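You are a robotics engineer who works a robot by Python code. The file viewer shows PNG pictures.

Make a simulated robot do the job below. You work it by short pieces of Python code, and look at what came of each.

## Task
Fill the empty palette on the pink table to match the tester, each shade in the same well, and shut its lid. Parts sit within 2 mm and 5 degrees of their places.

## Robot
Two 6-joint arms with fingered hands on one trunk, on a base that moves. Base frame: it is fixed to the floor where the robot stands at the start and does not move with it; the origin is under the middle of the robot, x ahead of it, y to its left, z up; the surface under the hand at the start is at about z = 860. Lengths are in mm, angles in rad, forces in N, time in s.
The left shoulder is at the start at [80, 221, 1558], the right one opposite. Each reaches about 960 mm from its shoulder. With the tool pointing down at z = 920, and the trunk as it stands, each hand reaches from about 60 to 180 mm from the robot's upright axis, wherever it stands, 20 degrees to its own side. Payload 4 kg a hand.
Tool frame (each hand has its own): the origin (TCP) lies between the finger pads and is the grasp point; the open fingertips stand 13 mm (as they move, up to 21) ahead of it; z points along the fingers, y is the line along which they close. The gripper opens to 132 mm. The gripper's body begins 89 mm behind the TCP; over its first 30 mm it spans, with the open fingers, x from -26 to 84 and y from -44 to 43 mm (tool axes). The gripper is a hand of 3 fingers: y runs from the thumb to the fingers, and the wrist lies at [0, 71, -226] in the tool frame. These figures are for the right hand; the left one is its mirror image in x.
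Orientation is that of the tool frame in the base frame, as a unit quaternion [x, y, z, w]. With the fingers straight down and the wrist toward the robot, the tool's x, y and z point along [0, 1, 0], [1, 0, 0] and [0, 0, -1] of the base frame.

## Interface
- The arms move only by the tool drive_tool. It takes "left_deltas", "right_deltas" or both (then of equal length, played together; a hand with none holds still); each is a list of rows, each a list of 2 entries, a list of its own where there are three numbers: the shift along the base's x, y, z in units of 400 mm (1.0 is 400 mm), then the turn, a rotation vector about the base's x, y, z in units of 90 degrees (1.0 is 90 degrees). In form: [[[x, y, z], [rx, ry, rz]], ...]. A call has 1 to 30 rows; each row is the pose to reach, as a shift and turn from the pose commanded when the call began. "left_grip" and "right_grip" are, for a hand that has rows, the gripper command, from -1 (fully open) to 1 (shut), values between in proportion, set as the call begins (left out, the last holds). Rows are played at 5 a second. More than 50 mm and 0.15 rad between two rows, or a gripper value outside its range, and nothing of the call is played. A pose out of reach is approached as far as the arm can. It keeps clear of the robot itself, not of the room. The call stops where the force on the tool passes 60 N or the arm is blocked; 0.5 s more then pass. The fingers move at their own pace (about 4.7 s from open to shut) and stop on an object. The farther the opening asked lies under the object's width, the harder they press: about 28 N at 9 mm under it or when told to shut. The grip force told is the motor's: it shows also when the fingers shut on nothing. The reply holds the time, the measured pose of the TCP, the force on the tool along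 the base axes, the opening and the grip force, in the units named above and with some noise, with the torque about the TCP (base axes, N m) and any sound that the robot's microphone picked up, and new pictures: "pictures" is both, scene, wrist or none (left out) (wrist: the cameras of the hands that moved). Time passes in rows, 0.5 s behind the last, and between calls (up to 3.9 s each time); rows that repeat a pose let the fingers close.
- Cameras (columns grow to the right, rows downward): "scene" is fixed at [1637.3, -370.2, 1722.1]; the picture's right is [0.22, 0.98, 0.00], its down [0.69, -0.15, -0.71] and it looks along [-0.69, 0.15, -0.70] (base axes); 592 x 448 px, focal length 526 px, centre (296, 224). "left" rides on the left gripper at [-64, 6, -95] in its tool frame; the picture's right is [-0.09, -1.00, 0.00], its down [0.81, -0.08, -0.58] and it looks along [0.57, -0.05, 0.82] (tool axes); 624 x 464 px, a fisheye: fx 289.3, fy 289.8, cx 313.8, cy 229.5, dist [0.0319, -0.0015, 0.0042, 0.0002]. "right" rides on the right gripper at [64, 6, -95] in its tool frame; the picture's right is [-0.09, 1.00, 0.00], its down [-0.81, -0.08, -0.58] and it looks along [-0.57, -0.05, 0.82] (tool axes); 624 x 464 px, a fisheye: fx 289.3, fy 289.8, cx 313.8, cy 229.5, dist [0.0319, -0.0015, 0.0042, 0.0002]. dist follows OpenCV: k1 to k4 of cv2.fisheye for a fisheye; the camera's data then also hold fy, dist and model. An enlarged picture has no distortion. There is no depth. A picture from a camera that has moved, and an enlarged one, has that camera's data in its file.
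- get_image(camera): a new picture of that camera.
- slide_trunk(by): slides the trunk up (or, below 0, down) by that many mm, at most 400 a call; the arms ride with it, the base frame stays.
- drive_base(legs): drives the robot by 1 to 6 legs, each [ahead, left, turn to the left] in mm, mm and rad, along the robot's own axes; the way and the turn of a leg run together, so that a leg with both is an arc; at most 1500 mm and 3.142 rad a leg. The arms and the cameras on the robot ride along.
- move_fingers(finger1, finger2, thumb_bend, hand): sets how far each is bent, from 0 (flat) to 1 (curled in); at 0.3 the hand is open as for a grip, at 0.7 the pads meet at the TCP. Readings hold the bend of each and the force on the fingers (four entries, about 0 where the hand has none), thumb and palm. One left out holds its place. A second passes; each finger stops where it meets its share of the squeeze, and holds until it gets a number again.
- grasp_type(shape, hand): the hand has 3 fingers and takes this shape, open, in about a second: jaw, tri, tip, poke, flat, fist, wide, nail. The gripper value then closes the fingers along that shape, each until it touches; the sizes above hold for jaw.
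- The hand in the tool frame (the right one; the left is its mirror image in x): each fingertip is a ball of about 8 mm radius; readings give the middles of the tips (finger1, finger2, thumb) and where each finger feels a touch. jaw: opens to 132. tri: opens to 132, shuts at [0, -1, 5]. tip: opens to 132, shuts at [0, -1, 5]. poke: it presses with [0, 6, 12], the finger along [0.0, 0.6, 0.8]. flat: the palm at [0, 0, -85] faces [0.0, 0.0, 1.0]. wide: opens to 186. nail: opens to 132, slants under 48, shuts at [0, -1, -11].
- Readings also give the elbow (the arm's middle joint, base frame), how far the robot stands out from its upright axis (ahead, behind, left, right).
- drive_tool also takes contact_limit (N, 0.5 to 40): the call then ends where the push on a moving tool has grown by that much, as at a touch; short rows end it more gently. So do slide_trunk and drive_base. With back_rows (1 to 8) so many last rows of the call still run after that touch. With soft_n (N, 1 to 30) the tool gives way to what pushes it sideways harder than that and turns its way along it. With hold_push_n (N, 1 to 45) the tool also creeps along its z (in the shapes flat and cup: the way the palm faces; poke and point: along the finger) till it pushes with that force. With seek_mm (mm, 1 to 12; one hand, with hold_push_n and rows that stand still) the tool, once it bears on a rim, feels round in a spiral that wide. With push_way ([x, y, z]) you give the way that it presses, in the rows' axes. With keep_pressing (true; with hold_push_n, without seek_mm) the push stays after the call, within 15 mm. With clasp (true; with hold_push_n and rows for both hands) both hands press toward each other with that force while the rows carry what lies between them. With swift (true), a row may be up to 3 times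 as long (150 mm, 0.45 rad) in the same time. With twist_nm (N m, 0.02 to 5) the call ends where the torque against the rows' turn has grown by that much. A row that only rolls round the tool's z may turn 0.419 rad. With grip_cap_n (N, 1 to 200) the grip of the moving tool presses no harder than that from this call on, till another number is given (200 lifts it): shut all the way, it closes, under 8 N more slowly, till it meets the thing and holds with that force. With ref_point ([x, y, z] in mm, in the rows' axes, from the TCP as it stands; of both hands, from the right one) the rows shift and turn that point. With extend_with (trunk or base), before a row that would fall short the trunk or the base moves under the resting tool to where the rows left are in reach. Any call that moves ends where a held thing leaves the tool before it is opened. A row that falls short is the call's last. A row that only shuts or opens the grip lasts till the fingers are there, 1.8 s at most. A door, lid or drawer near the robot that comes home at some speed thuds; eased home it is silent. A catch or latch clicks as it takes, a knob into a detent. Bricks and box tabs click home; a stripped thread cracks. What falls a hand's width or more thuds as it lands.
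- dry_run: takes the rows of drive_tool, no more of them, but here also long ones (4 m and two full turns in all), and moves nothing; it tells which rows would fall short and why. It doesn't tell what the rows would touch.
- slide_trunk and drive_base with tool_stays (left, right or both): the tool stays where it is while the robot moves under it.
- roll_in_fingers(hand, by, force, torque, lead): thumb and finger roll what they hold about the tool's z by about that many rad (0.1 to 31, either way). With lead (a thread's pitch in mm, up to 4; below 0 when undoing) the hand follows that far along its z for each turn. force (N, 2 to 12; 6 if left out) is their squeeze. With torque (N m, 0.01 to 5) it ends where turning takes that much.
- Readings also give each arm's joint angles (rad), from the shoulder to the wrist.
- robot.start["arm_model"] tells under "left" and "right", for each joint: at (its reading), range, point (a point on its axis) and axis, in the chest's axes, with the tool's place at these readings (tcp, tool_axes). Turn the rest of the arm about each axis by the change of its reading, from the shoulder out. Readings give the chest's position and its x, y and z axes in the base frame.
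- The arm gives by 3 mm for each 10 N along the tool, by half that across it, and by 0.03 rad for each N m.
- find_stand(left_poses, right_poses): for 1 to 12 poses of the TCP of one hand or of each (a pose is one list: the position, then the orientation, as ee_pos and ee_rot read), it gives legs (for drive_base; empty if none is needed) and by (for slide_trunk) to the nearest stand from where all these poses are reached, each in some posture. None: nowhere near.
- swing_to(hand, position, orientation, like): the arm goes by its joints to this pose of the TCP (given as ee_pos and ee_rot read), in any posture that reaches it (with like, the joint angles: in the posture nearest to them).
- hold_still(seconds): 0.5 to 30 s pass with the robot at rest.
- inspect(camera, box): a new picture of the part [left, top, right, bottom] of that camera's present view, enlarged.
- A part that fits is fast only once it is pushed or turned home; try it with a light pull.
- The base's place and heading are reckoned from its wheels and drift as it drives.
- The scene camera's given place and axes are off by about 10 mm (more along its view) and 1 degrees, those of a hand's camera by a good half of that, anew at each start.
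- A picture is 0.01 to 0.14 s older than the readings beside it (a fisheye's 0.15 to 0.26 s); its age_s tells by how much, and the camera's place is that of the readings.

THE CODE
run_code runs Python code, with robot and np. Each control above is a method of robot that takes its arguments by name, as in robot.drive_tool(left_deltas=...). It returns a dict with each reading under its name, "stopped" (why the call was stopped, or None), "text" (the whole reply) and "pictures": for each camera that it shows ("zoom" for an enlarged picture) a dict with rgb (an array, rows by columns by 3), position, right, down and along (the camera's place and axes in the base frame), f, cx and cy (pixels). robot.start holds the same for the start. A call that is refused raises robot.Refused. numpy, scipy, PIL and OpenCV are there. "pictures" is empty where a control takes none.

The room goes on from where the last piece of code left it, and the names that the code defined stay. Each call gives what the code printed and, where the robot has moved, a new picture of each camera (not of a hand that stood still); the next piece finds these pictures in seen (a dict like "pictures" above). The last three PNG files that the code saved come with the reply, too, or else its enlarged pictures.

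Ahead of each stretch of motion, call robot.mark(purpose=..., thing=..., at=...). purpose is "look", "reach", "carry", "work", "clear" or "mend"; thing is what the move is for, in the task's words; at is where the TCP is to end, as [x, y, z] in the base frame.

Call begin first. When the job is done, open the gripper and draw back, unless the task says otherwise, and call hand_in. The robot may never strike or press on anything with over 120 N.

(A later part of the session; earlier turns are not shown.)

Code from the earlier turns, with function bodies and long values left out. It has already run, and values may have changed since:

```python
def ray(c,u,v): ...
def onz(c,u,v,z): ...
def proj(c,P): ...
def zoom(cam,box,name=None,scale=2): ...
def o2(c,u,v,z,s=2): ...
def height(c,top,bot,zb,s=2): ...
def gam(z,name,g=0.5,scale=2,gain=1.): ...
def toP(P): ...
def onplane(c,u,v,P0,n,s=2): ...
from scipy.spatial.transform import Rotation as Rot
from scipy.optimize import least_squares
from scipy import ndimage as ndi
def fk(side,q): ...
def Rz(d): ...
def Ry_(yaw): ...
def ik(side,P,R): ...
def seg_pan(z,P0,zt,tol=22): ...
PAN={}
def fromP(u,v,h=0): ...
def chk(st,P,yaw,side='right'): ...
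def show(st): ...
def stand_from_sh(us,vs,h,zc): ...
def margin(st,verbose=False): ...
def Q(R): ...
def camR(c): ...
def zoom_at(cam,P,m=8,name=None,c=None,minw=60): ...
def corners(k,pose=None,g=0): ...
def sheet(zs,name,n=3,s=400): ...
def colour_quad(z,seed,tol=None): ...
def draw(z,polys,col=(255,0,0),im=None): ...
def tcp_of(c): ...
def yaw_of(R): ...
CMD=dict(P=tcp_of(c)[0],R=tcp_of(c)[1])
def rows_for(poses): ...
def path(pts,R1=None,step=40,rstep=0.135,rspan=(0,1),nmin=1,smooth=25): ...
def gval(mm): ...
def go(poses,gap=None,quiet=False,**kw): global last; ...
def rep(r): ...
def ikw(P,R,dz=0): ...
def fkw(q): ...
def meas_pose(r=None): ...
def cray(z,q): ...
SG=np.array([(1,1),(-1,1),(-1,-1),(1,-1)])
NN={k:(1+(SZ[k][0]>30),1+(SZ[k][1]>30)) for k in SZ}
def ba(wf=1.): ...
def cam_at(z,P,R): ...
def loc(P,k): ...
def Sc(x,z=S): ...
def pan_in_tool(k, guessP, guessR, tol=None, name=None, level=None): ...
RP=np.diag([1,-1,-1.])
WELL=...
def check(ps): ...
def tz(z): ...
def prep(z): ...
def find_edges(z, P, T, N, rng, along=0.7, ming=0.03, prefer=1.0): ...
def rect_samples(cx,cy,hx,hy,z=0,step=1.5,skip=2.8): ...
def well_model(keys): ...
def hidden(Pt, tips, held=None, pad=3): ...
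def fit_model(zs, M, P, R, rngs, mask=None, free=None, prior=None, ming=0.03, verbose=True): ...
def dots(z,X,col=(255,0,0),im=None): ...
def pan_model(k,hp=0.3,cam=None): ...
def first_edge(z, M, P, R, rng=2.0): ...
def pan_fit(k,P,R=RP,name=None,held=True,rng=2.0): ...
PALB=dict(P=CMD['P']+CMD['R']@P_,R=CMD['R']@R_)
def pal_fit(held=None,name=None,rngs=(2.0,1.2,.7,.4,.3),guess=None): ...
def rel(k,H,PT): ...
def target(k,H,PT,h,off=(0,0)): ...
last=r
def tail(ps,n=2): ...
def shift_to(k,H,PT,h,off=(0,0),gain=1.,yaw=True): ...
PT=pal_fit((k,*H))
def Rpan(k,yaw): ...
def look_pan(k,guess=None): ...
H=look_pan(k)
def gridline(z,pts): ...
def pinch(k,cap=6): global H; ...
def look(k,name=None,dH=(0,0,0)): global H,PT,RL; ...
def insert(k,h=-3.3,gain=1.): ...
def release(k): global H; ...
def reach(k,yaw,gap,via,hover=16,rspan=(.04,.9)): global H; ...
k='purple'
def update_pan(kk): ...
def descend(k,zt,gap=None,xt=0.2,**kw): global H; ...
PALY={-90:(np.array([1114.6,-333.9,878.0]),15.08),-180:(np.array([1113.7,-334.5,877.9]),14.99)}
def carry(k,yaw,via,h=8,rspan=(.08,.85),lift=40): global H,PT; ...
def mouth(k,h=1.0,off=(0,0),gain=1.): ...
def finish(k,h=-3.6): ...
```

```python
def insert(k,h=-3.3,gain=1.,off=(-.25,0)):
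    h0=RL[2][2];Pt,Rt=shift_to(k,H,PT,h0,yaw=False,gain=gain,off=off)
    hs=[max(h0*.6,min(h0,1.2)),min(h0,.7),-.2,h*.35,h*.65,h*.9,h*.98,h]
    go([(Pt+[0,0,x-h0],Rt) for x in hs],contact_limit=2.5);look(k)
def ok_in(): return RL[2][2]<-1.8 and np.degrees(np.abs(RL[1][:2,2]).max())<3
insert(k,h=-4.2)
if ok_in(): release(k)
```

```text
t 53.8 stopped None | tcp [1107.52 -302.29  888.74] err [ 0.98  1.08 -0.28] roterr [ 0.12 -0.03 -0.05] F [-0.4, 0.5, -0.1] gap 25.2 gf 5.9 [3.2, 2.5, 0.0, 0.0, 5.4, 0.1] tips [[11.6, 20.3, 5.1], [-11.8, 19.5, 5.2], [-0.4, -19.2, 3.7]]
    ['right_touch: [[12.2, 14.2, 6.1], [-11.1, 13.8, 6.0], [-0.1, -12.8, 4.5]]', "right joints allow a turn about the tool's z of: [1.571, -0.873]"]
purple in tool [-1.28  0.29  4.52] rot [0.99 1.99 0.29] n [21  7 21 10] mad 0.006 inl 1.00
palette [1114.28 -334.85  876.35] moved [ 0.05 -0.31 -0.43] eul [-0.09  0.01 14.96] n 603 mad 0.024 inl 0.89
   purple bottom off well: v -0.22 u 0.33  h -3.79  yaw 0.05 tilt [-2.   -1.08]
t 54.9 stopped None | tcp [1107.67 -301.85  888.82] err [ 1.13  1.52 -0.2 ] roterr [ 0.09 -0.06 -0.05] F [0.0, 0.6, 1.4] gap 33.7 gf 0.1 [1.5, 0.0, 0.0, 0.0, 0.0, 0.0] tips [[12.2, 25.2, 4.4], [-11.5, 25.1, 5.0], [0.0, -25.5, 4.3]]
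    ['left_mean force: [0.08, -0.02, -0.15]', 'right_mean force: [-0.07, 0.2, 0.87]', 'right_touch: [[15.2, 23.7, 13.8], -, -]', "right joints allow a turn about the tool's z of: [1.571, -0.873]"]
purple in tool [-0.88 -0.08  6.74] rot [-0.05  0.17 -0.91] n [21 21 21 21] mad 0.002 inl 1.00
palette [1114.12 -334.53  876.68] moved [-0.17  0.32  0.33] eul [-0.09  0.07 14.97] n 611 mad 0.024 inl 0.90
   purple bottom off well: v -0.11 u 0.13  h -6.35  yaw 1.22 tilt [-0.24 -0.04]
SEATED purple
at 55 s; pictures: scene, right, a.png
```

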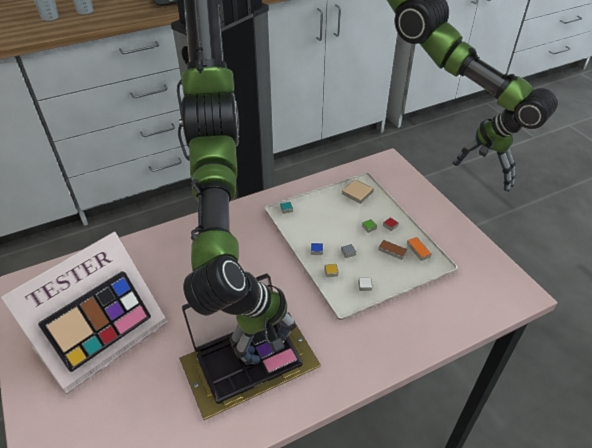

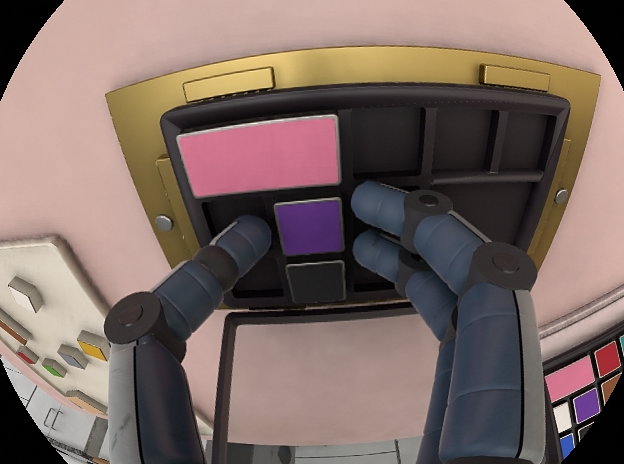

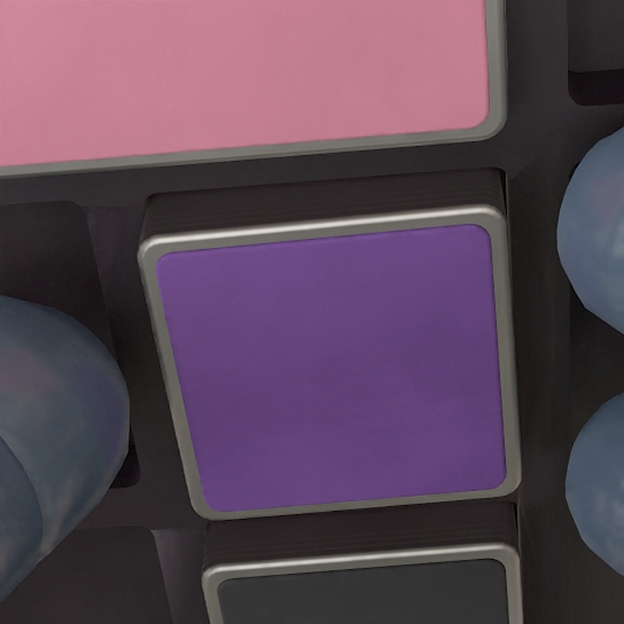

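```python
PALY={-90:(np.array([1114.3,-334.3,877.0]),15.0),-180:(np.array([1114.1,-334.8,877.3]),15.0)}
k='red';reach(k,PAN[k][3]-90,30.5,[fromP(200,2,46)],hover=13)
G=pan_fit('green',CMD['R'].T@(PAN['green'][:3]-CMD['P']),CMD['R'].T@Rz(PAN['green'][3]),rng=3)
print(G[0]+np.c_[SG*13.5,np.zeros(4)]@G[1].T-H[0])
zf=tz(zoom('right',[215,165,445,285],'b'))
```

```text
18 every row is in reach
t 59.2 stopped None | tcp [827.79  45.11 893.19] err [ 0.58  1.33 -1.11] roterr [-0.03  0.27 -0.45] F [0.0, 0.4, -0.2] gap 31.3 gf 0.1 [0.1, 0.1, 0.0, 0.1, 0.0, 0.0] tips [[11.6, 22.9, 5.1], [-12.6, 22.8, 5.2], [-0.5, -23.6, 3.7]]
    ["right joints allow a turn about the tool's z of: [1.047, -0.698]"]
red in tool [-0.39  0.14 17.12] rot [ 0.08  1.97 -0.07] n [21 21 21 21] mad 0.008 inl 1.00
Traceback (most recent call last):
  File "code43", line 4, in <module>
    G=pan_fit('green',CMD['R'].T@(PAN['green'][:3]-CMD['P']),CMD['R'].T@Rz(PAN['green'][3]),rng=3)
  File "code26", line 21, in pan_fit
    P,R,inf=fit_model([z],M,P,R,[.35,.3,.25],mask=mask,ming=.1,verbose=False)
            ~~~~~~~~~^^^^^^^^^^^^^^^^^^^^^^^^^^^^^^^^^^^^^^^^^^^^^^^^^^^^^^^^
  File "code24", line 57, in fit_model
    I=np.concatenate(I);Dr=np.vstack(Dr);Oc=np.vstack(Oc)
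ValueError: need at least one array to concatenate
at 59 s; pictures: scene, right, a.png
```

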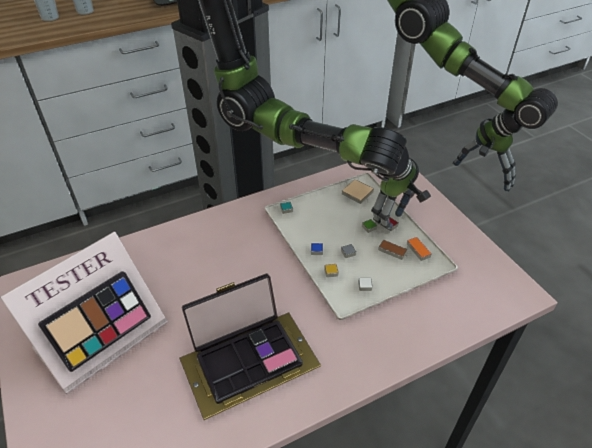

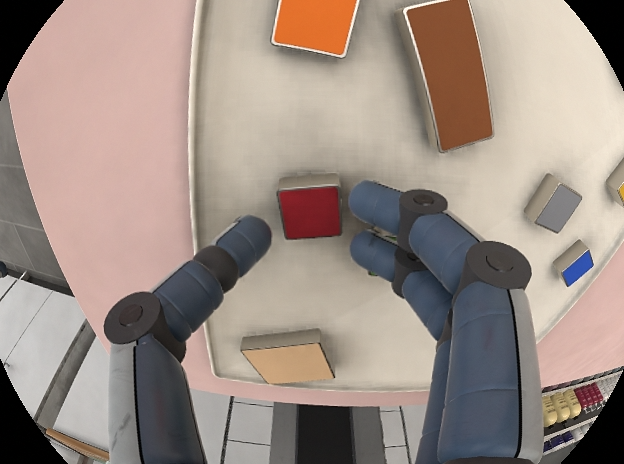

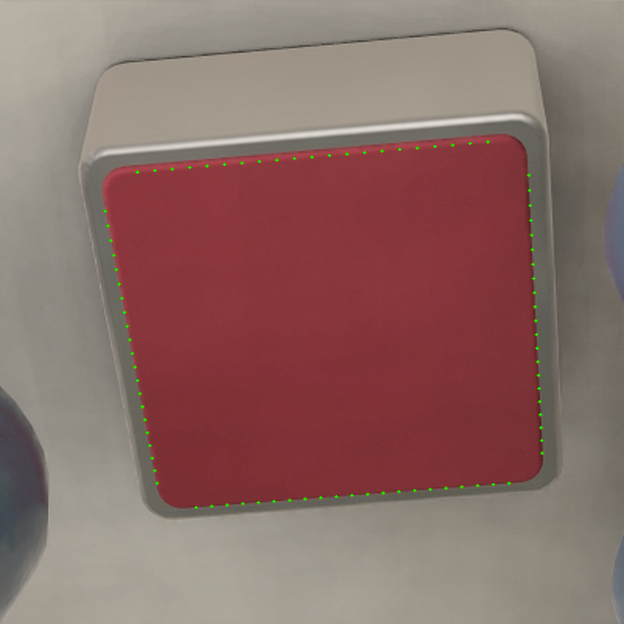

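```python
def first_edge(z,M,P,R,rng=2.0):
    L=prep(z);s=np.arange(-rng-1,rng+.6,0.05);X=P+M[:,:3]@R.T;N=M[:,6:9]@R.T
    uv=proj(z,(X[:,None]+N[:,None]*s[None,:,None]).reshape(-1,3))-.5
    pr=np.stack([ndi.map_coordinates(L[...,ch],[uv[:,1],uv[:,0]],order=1,mode='nearest') for ch in range(3)],-1).reshape(len(X),len(s),3)
    g=np.linalg.norm(ndi.gaussian_filter1d(pr,1.5,axis=1,order=1,mode='nearest'),axis=2)*2
    j=np.argmax(g>.22,1);idx=np.arange(len(s))[None];j2=np.argmax(g*((idx>=j[:,None])&(idx<=j[:,None]+12)),1)
    return s[j2],j>0
H=look_pan(k)
print((corners('green',g=.5)-PAN['red'][:3])@CMD['R'])
descend(k,8.0,xt=.5,contact_limit=2)
zf=tz(zoom('right',[235,165,415,285],'b'));zoom('scene',[355,195,415,245],'c')
```

```text
red in tool [-0.1   0.14 17.08] rot [-0.1   0.37 -0.18] n [21 21 21 21] mad 0.001 inl 1.00
[[-14.    30.98  -0.  ]
 [-40.39  25.25  -0.  ]
 [-46.12  51.63  -0.  ]
 [-19.73  57.36  -0.  ]]
t 60.4 stopped None | tcp [828.23  42.72 884.53] err [ 1.36 -0.46 -0.7 ] roterr [ 0.    0.32 -0.4 ] F [-0.6, 0.6, 0.2] gap 31.3 gf 0.0 [0.0, 0.1, 0.0, 0.1, 0.1, 0.0] tips [[11.6, 22.9, 5.1], [-12.6, 22.8, 5.2], [-0.5, -23.6, 3.7]]
    ["right joints allow a turn about the tool's z of: [1.047, -0.873]"]
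red in tool [ 0.12 -1.46  7.86] rot [-0.05  0.41 -0.11] n [21 21 21 21] mad 0.001 inl 1.00
at 60 s; pictures: scene, right, a.png, b.png, c.png
```

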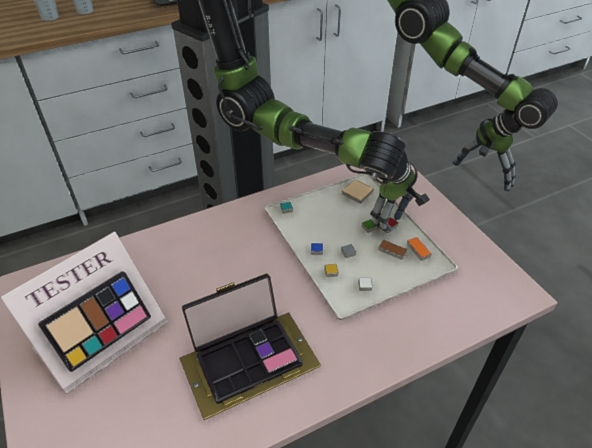

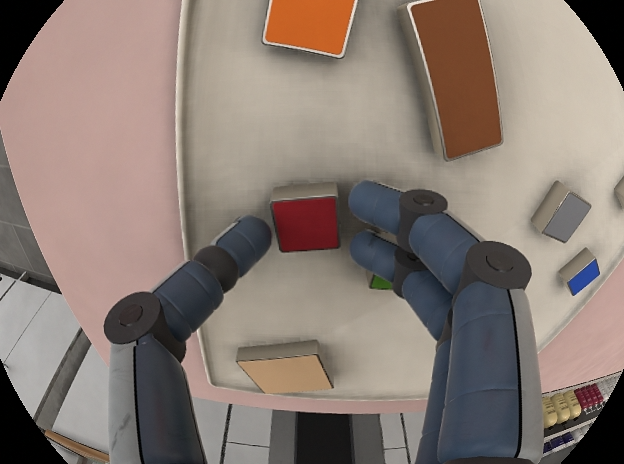

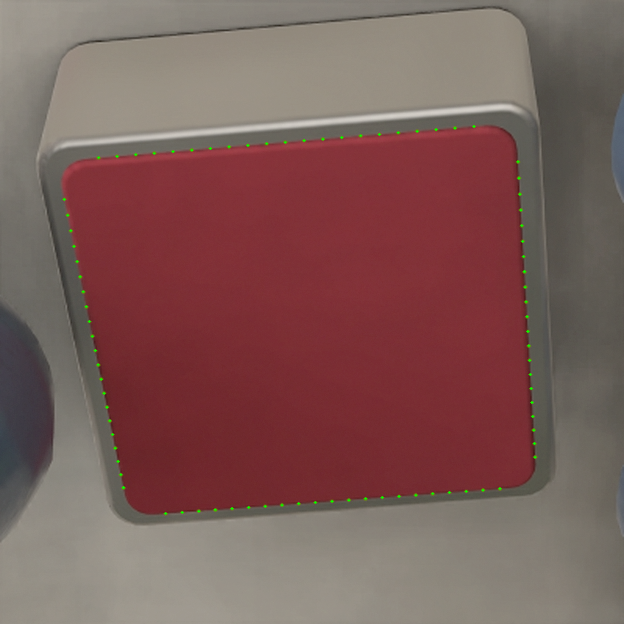

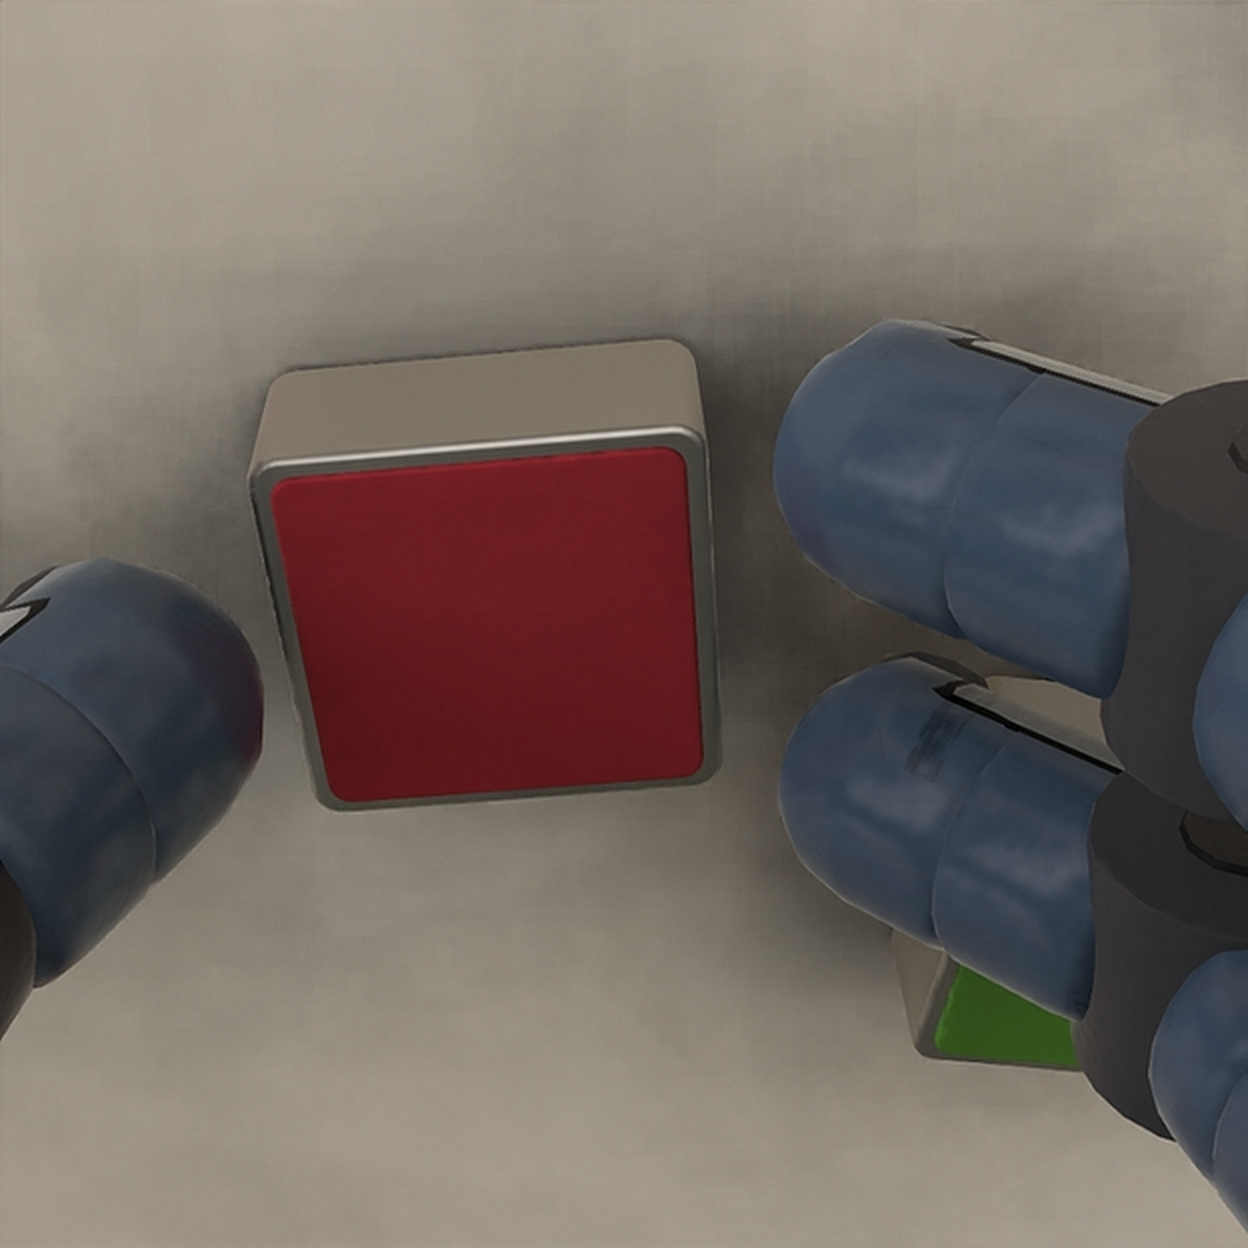

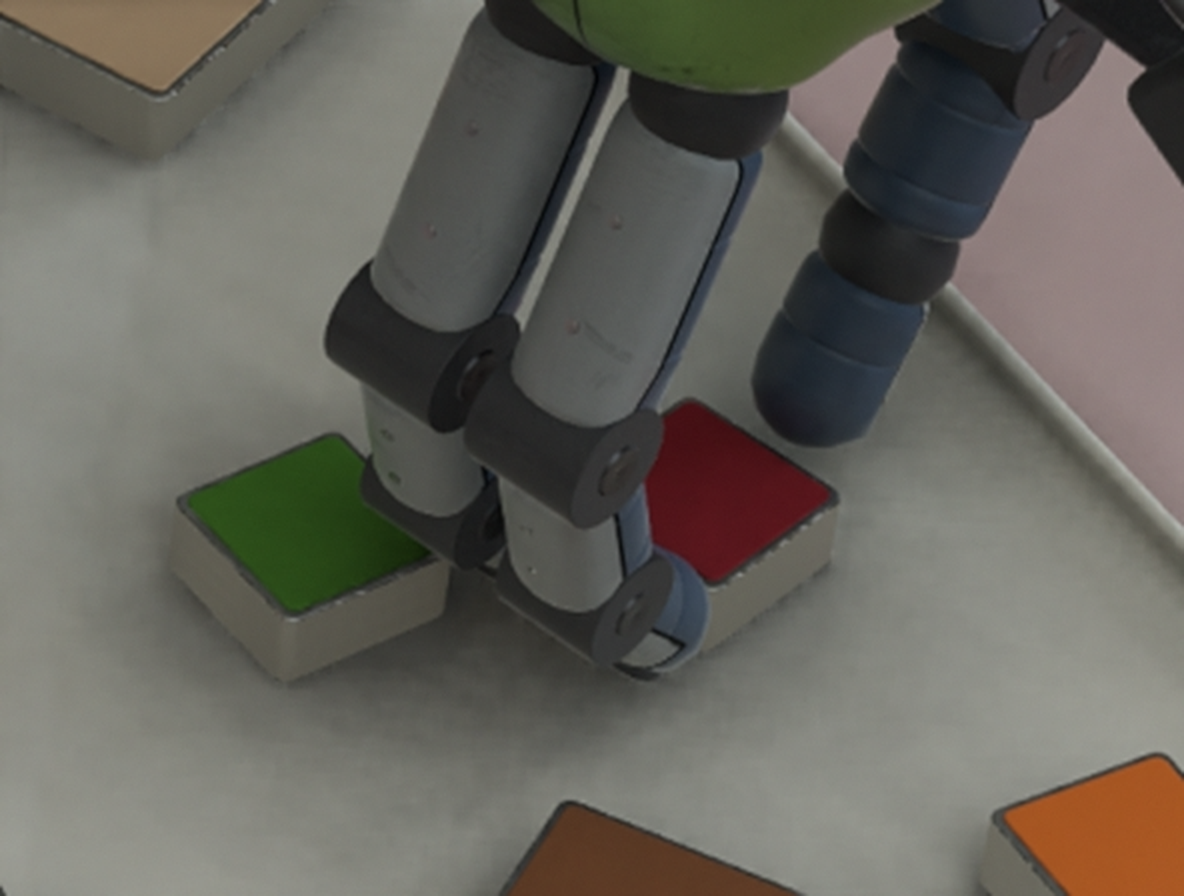

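```python
Pn=CMD['P']+CMD['R']@[0,-.8,0]
r=go([(Pn,CMD['R'])]*4,gap=16,grip_cap_n=6)
H=pan_fit(k,*H,name='a')
if r['right_gripper_force']>4 and H[0][2]<8.3 and min(r['right_finger forces'][:2])>1.5:
    robot.mark(purpose='carry',thing='red pan',at=fromP(0,32,14).tolist())
    r=go(path([CMD['P']+[0,0,5]],step=3))
    H=pan_fit(k,*H,name='a')
```

```text
t 61.8 stopped None | tcp [828.26  44.9  885.8 ] err [1.8  1.04 0.58] roterr [ 0.13  0.16 -0.47] F [0.4, -1.1, 4.9] gap 21.8 gf 5.2 [0.9, 0.9, 0.1, 0.0, 3.3, 0.0] tips [[12.3, 16.0, 5.3], [-11.4, 15.9, 3.5], [-0.1, -16.4, 2.7]]
    ['left_mean force: [0.21, -0.03, 0.06]', 'right_mean force: [0.2, -0.27, 3.76]', 'right_touch: [[11.2, 11.1, 9.6], [-12.0, 12.3, 9.7], [0.4, -15.3, 10.2]]', "right joints allow a turn about the tool's z of: [1.047, -0.873]"]
red in tool [-0.66 -2.03  8.99] rot [-0.74  0.35 -1.91] n [20  3 18  7] mad 0.001 inl 1.00
at 62 s; pictures: scene, right, a.png
```

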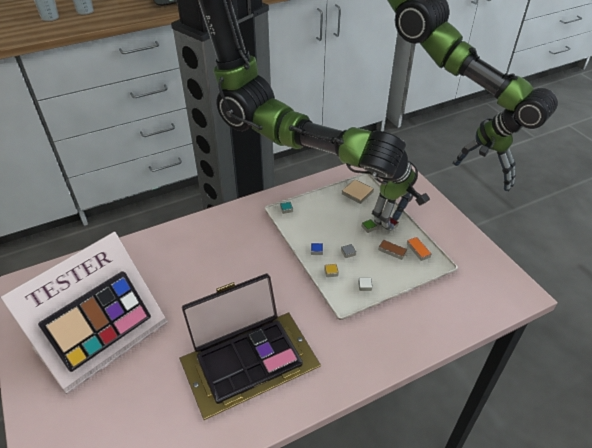

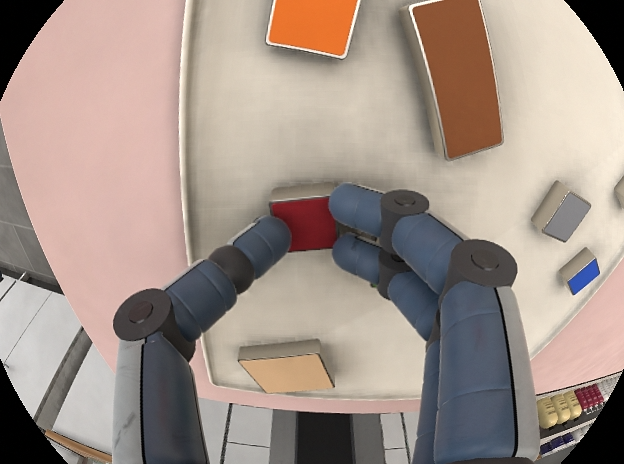

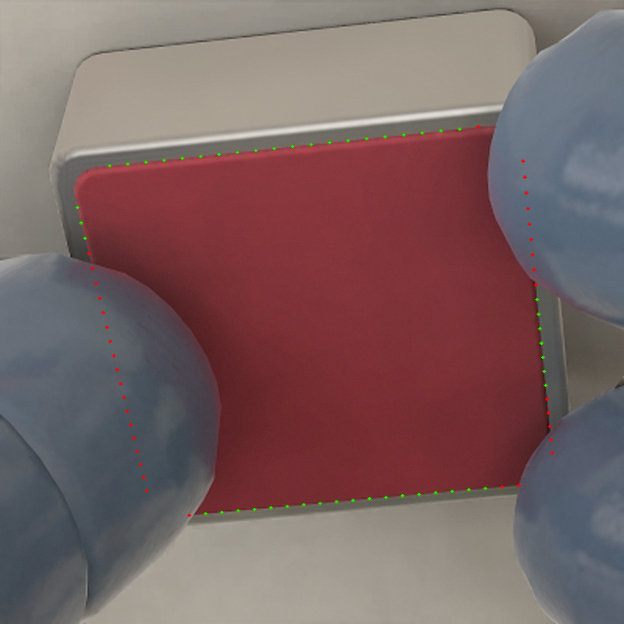

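```python
robot.mark(purpose='mend',thing='red pan',at=(CMD['P']-[0,0,2.6]).tolist())
P0=CMD['P'].copy();R_0=CMD['R'];sh=R_0@[-.2,-1.7,0]
ps=[(P0+sh*a+[0,0,b],R_0) for a,b in [(0,.5),(.1,.8),(.5,.5),(.9,-.4),(1,-1.5),(1,-2.4),(1,-2.58),(1,-2.6)]]
r=go(ps,gap=30)
H=pan_fit(k,[0,-.4,5.3],RP,name='a')
if not last['stopped'] and H[0][2]<5.8 and abs(H[0][0])<1.0: pinch(k)
```

```text
t 64.4 stopped None | tcp [826.89  44.55 881.75] err [ 1.47 -0.67 -0.87] roterr [-0.07  0.21 -0.45] F [0.0, 0.3, 0.6] gap 28.8 gf 0.2 [0.1, 0.1, 0.0, 0.0, 0.1, 0.0] tips [[11.9, 23.6, 4.3], [-11.0, 22.4, 4.7], [0.2, -23.8, 3.5]]
    ["right joints allow a turn about the tool's z of: [1.047, -0.873]"]
Traceback (most recent call last):
  File "code46", line 6, in <module>
    H=pan_fit(k,[0,-.4,5.3],RP,name='a')
  File "code26", line 21, in pan_fit
    P,R,inf=fit_model([z],M,P,R,[.35,.3,.25],mask=mask,ming=.1,verbose=False)
            ~~~~~~~~~^^^^^^^^^^^^^^^^^^^^^^^^^^^^^^^^^^^^^^^^^^^^^^^^^^^^^^^^
  File "code24", line 57, in fit_model
    I=np.concatenate(I);Dr=np.vstack(Dr);Oc=np.vstack(Oc)
ValueError: need at least one array to concatenate
at 65 s; pictures: scene, right, 333_zoom.png
```

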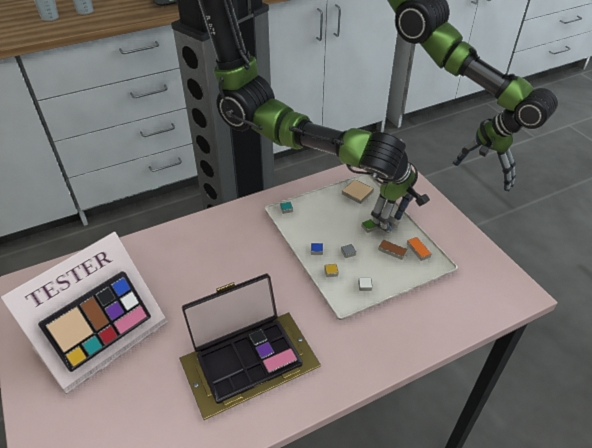

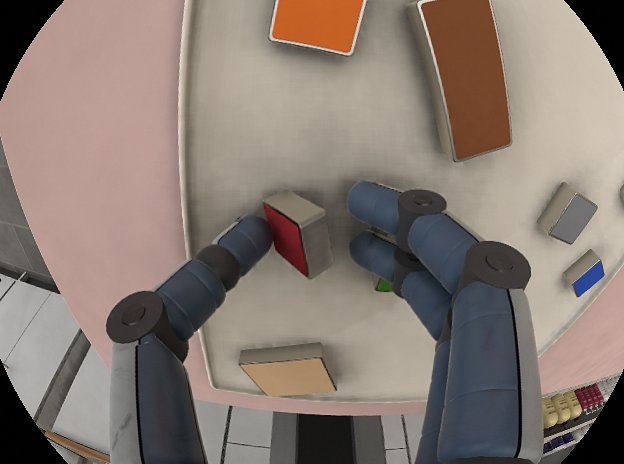

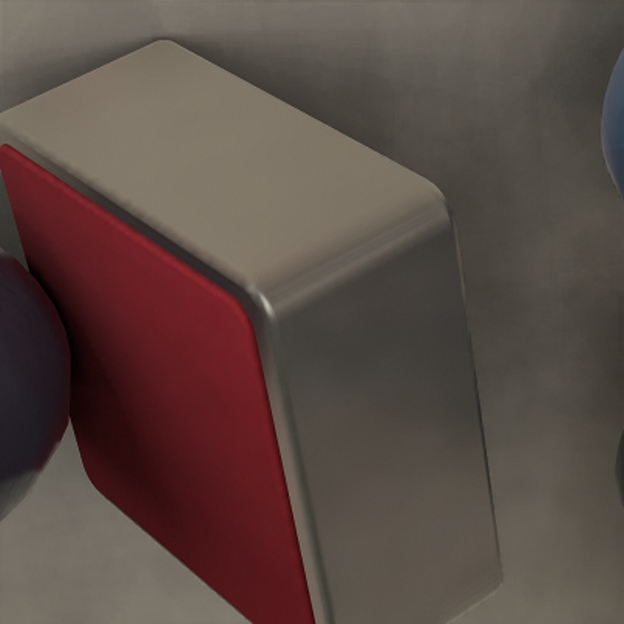

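```python
zf=tz(zoom('right',[235,165,385,295],'b'));zoom('scene',[355,195,415,245],'c')
```

```text
at 65 s; pictures: b.png, c.png
```

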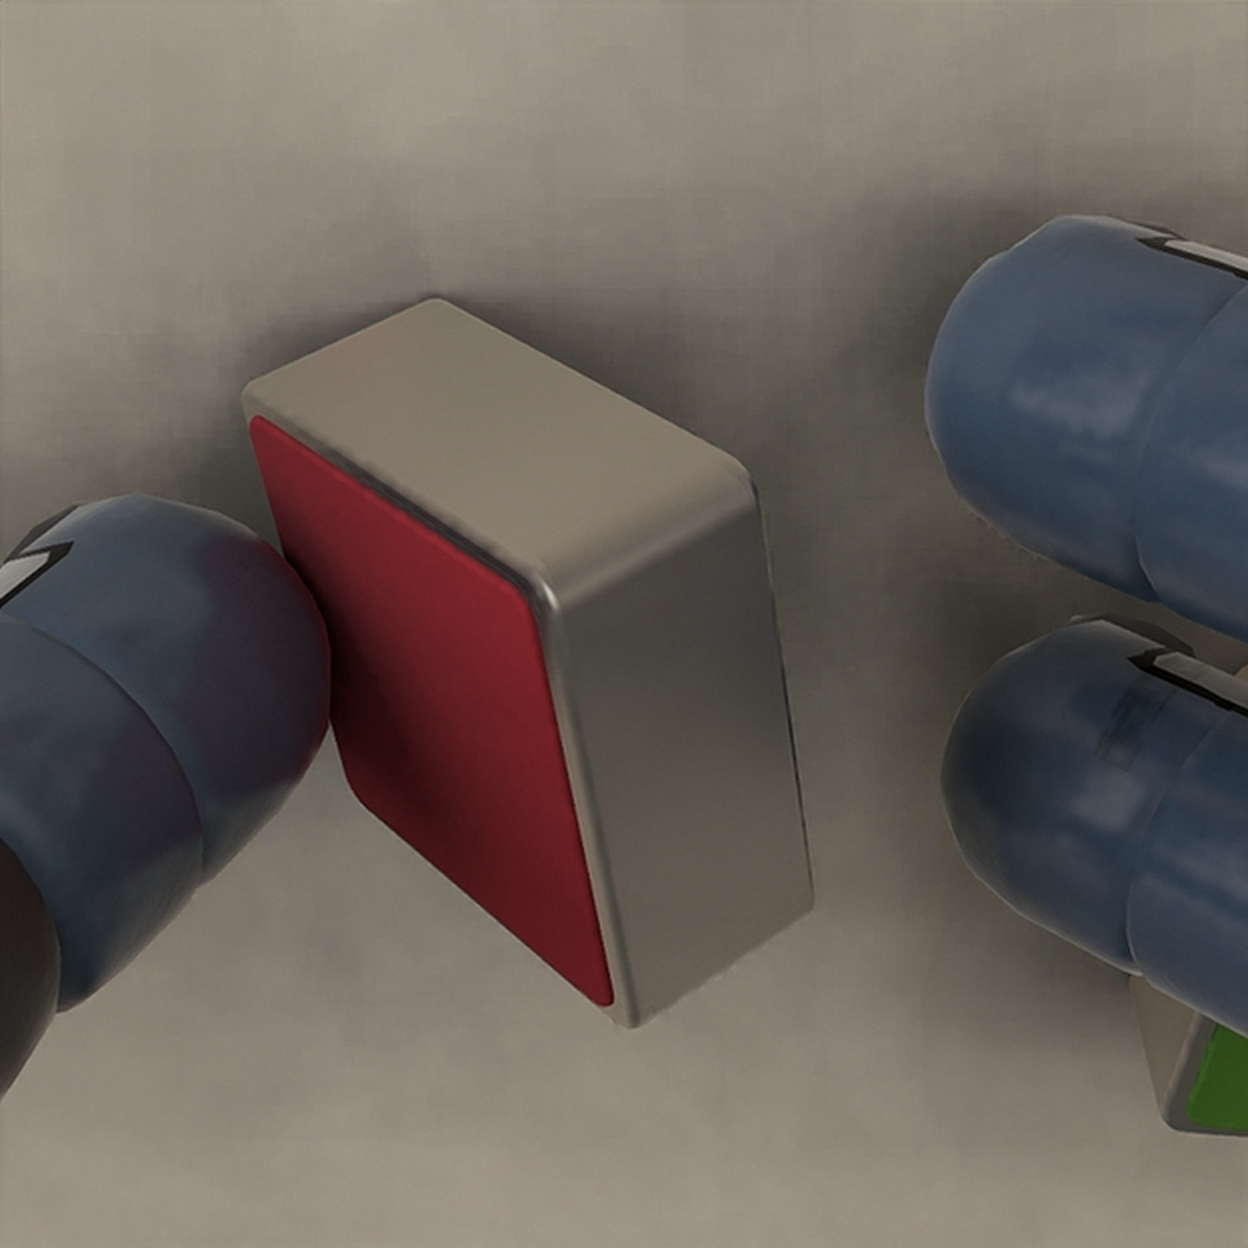

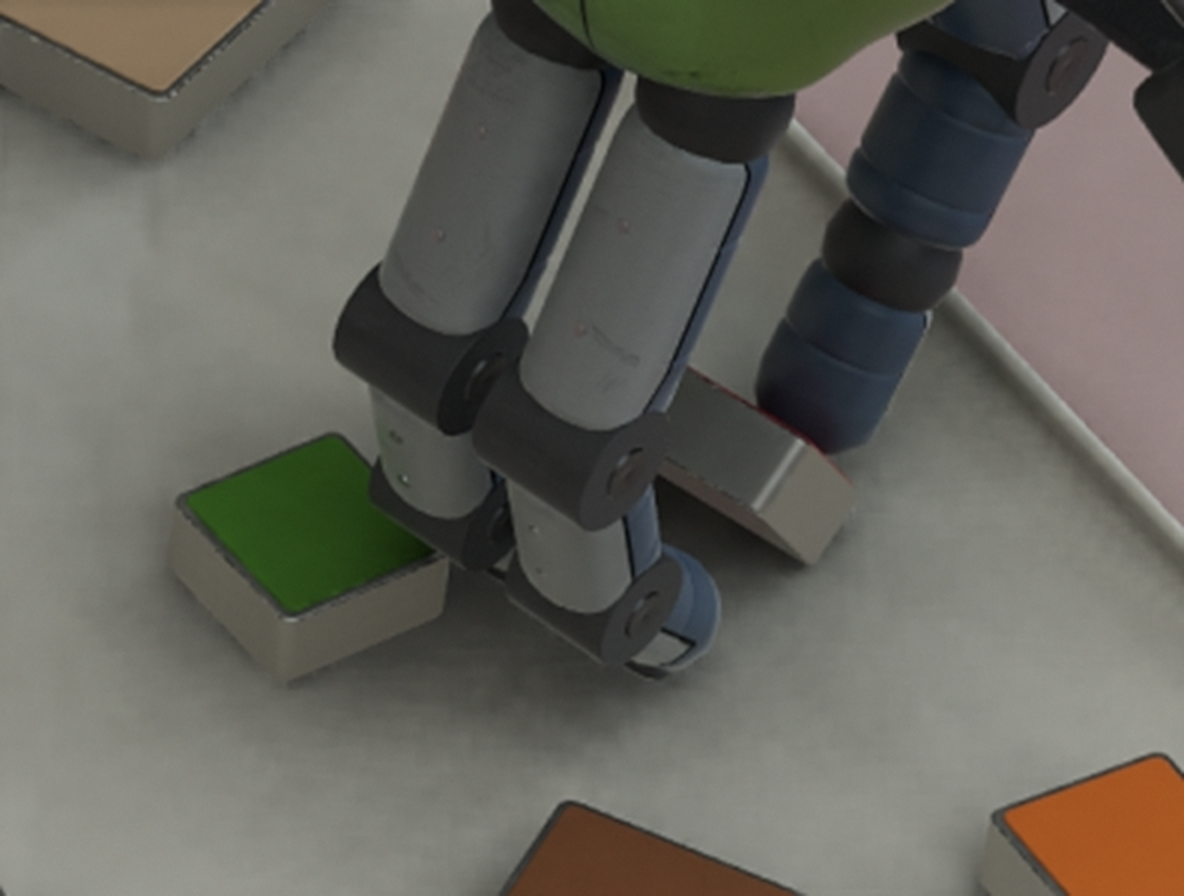

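```python
c4=np.array([(12.23,12.23,0),(12.23,-12.23,0),(-12.23,-12.23,0),(-12.23,12.23,0),(13.2,13.2,-12),(13.2,-13.2,-12),(-13.2,-13.2,-12)])
q4=np.array([(247,407),(528,597),(617,1015),(353,796),(438,295),(752,470),(815,906)])/2
s=least_squares(lambda x:(proj(zf,x[:3]+c4@(Rot.from_rotvec(x[3:]).as_matrix()@RP).T)-q4).ravel(),[0,-8,0,-.8,0,0])
Pq,Rq=s.x[:3],Rot.from_rotvec(s.x[3:]).as_matrix()@RP;print(s.x[:3],np.degrees(s.x[3:]),s.fun.std())
for n,p_ in dict(pivot=(0,13.5,-12),pv1=(13.5,13.5,-12),pv2=(-13.5,13.5,-12),lowtop=(0,13.5,0),farbot=(0,-13.5,-12),fartop=(0,-13.5,0),com=(0,0,-6)).items(): print(n,Pq+Rq@p_)
zt=(Pq+Rq@[0,13.5,-12])[2]-12
print('green corner',o2(zf,1166,1130,zt),(corners('green',g=.5)-CMD['P'])@CMD['R'])
```

```text
[ -0.95 -10.03   0.88] [-52.46   1.26  -2.65] 1.6637022419418468
pivot [-0.89 -8.74 18.9 ]
pv1 [12.59 -9.41 18.91]
pv2 [-14.38  -8.07  18.89]
lowtop [ -1.36 -18.24  11.58]
farbot [-0.07  7.69 -2.52]
fartop [-0.53 -1.82 -9.83]
com [-0.71 -5.28  4.53]
green corner [-41.09  28.18   6.9 ] [[-13.2   33.14   5.32]
 [-39.59  27.41   5.32]
 [-45.32  53.79   5.32]
 [-18.93  59.52   5.32]]
at 65 s; pictures: none, as the robot has not moved
```

```python
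P0=CMD['P'].copy();R_0=CMD['R']
robot.mark(purpose='mend',thing='red pan',at=(P0+R_0@[9,5.2,-2.5]).tolist())
ps=[(P0+R_0@np.array(d),R_0) for d in [(0,.3,-.8),(0,.8,-1.8),(.5,1.6,-2.8),(2.5,2.6,-3.4),(5,3.6,-3.5),(7.5,4.6,-3.2),(8.7,5.1,-2.7),(9,5.2,-2.52),(9,5.2,-2.5)]]
r=go(ps)
zf=tz(zoom('right',[235,165,385,295],'b',1))
H=pan_fit(k,[-10,-.4,9],RP,name='a',rng=3)
```

```text
t 66.4 stopped None | tcp [837.45  45.45 884.54] err [ 1.64  0.08 -0.58] roterr [ 0.06  0.27 -0.34] F [-0.8, -0.4, 0.0] gap 28.7 gf 0.0 [0.0, 0.0, 0.0, 0.0, 0.1, 0.0] tips [[11.9, 23.6, 4.3], [-11.0, 22.4, 4.7], [0.2, -23.8, 3.5]]
    ["right joints allow a turn about the tool's z of: [1.047, -0.873]"]
red in tool [-8.95 -2.82  8.14] rot [-0.12  0.35  0.33] n [21 21 21 21] mad 0.002 inl 1.00
at 66 s; pictures: scene, right, b.png, a.png
```

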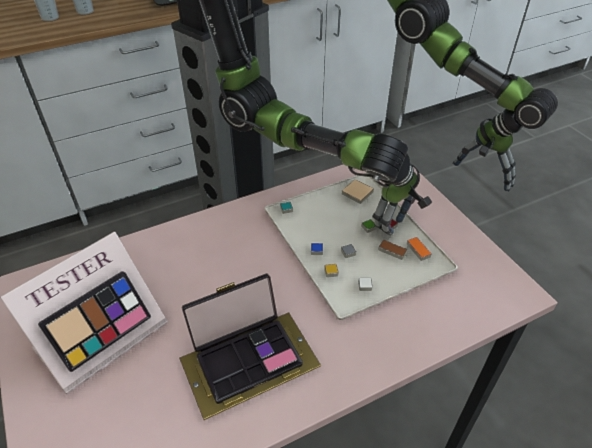

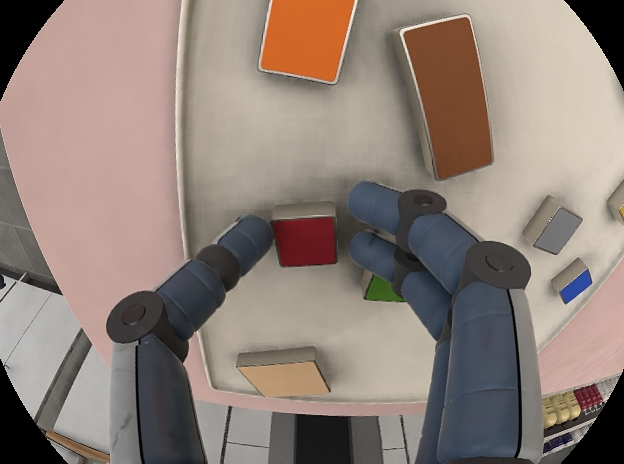

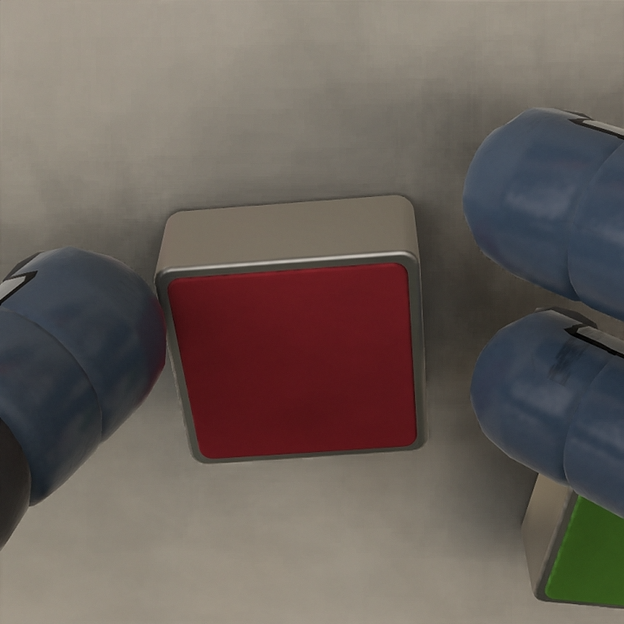

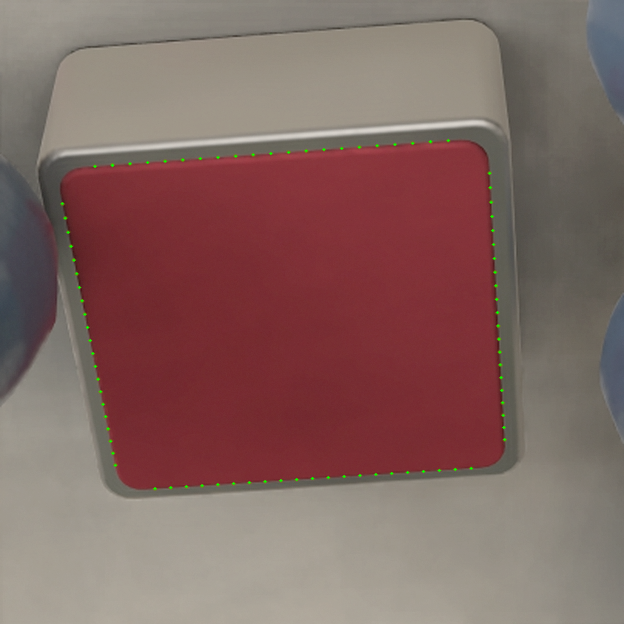

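```python
P0=CMD['P'].copy();R_0=CMD['R']
robot.mark(purpose='mend',thing='red pan',at=(P0+R_0@[-8.8,-3.4,3.1]).tolist())
ps=[(P0+R_0@np.array(d),R_0) for d in [(0,-1.6,.2),(-.8,-3,1.2),(-3,-3.4,2.5),(-6,-3.4,3.1),(-8.2,-3.4,3.1),(-8.75,-3.4,3.1),(-8.8,-3.4,3.1)]]
r=go(ps,contact_limit=2.5)
H=pan_fit(k,[0,.4,5],RP,name='a')
if not last['stopped'] and H[0][2]<5.7 and abs(H[0][0])<1.1: pinch(k)
```

```text
t 68.0 stopped None | tcp [828.27  44.41 881.7 ] err [ 1.76  0.63 -0.32] roterr [-0.01  0.29 -0.41] F [-0.6, -0.2, -0.1] gap 28.7 gf 0.0 [0.1, 0.0, 0.0, 0.0, 0.0, 0.1] tips [[11.9, 23.6, 4.3], [-11.0, 22.4, 4.7], [0.2, -23.8, 3.5]]
    ["right joints allow a turn about the tool's z of: [1.047, -0.873]"]
red in tool [-0.47  0.65  4.56] rot [-0.06  0.37  0.75] n [21 21 21 21] mad 0.002 inl 1.00
t 69.2 stopped None | tcp [828.3   43.82 881.55] err [ 1.79  0.04 -0.47] roterr [ 0.07  0.28 -0.39] F [-0.4, 0.2, 0.2] gap 24.9 gf 6.0 [2.6, 2.6, 0.0, 0.0, 5.1, 0.1] tips [[12.4, 20.3, 4.5], [-11.6, 21.2, 4.4], [-0.4, -19.7, 4.2]]
    ['left_mean force: [-0.08, -0.21, 0.31]', 'right_mean force: [-0.21, -0.21, 0.14]', 'right_touch: [[12.5, 13.2, 4.0], [-12.4, 13.4, 4.5], [0.6, -12.9, 4.7]]', "right joints allow a turn about the tool's z of: [1.047, -0.873]"]
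red in tool [-0.38  0.62  3.94] rot [ 0.78  0.72 -0.26] n [21  9 21 12] mad 0.001 inl 1.00
at 69 s; pictures: scene, right, a.png
```

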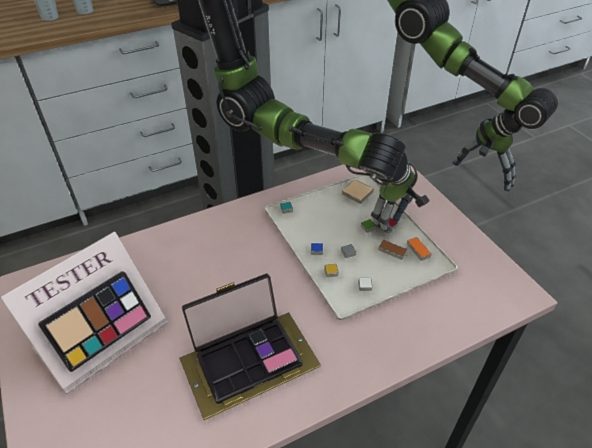

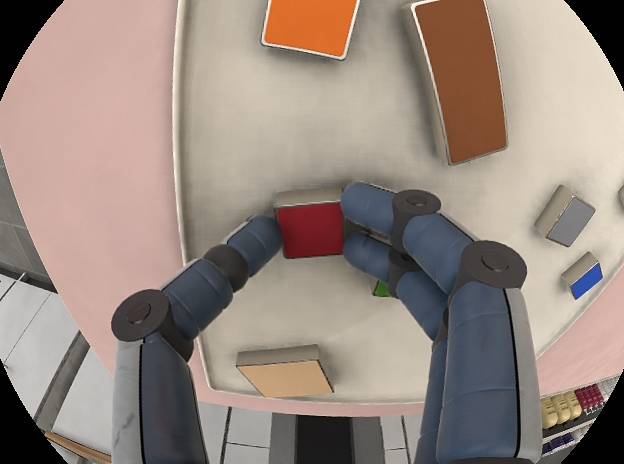

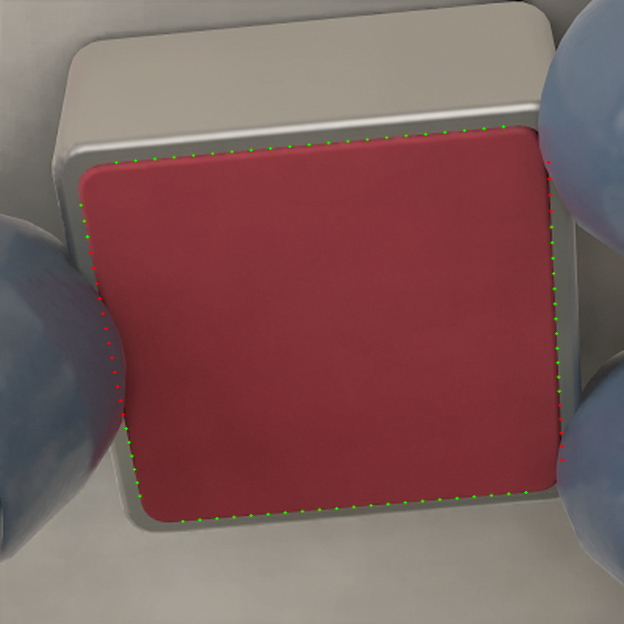

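```python
carry(k,-180,[fromP(190,40,50)],h=5,rspan=(.08,.9))
```

```text
24 every row is in reach
t 74.9 stopped None | tcp [1147.37 -327.81  896.36] err [ 1.66 -1.08 -1.88] roterr [ 0.09 -0.19 -0.1 ] F [0.5, 0.3, 0.4] gap 24.2 gf 5.9 [2.6, 2.5, 0.0, 0.0, 5.0, 0.1] tips [[12.2, 20.1, 5.1], [-12.2, 20.3, 5.4], [-0.4, -19.7, 4.2]]
    ['right_touch: [[11.7, 12.6, 4.9], [-11.7, 13.2, 3.8], [-0.1, -14.2, 4.9]]', "right joints allow a turn about the tool's z of: [0.175, -1.571]"]
red in tool [-0.44 -0.17  4.3 ] rot [-1.05  0.6  -0.21] n [21  7 21 14] mad 0.001 inl 1.00
palette [1113.49 -334.04  877.67] moved [-0.61  0.76  0.37] eul [-0.08  0.3  14.96] n 475 mad 0.021 inl 0.92
   red bottom off well: v 0.94 u -0.95  h 4.44  yaw -0.00 tilt [0.75 0.51]
at 75 s; pictures: scene, right, a.png
```

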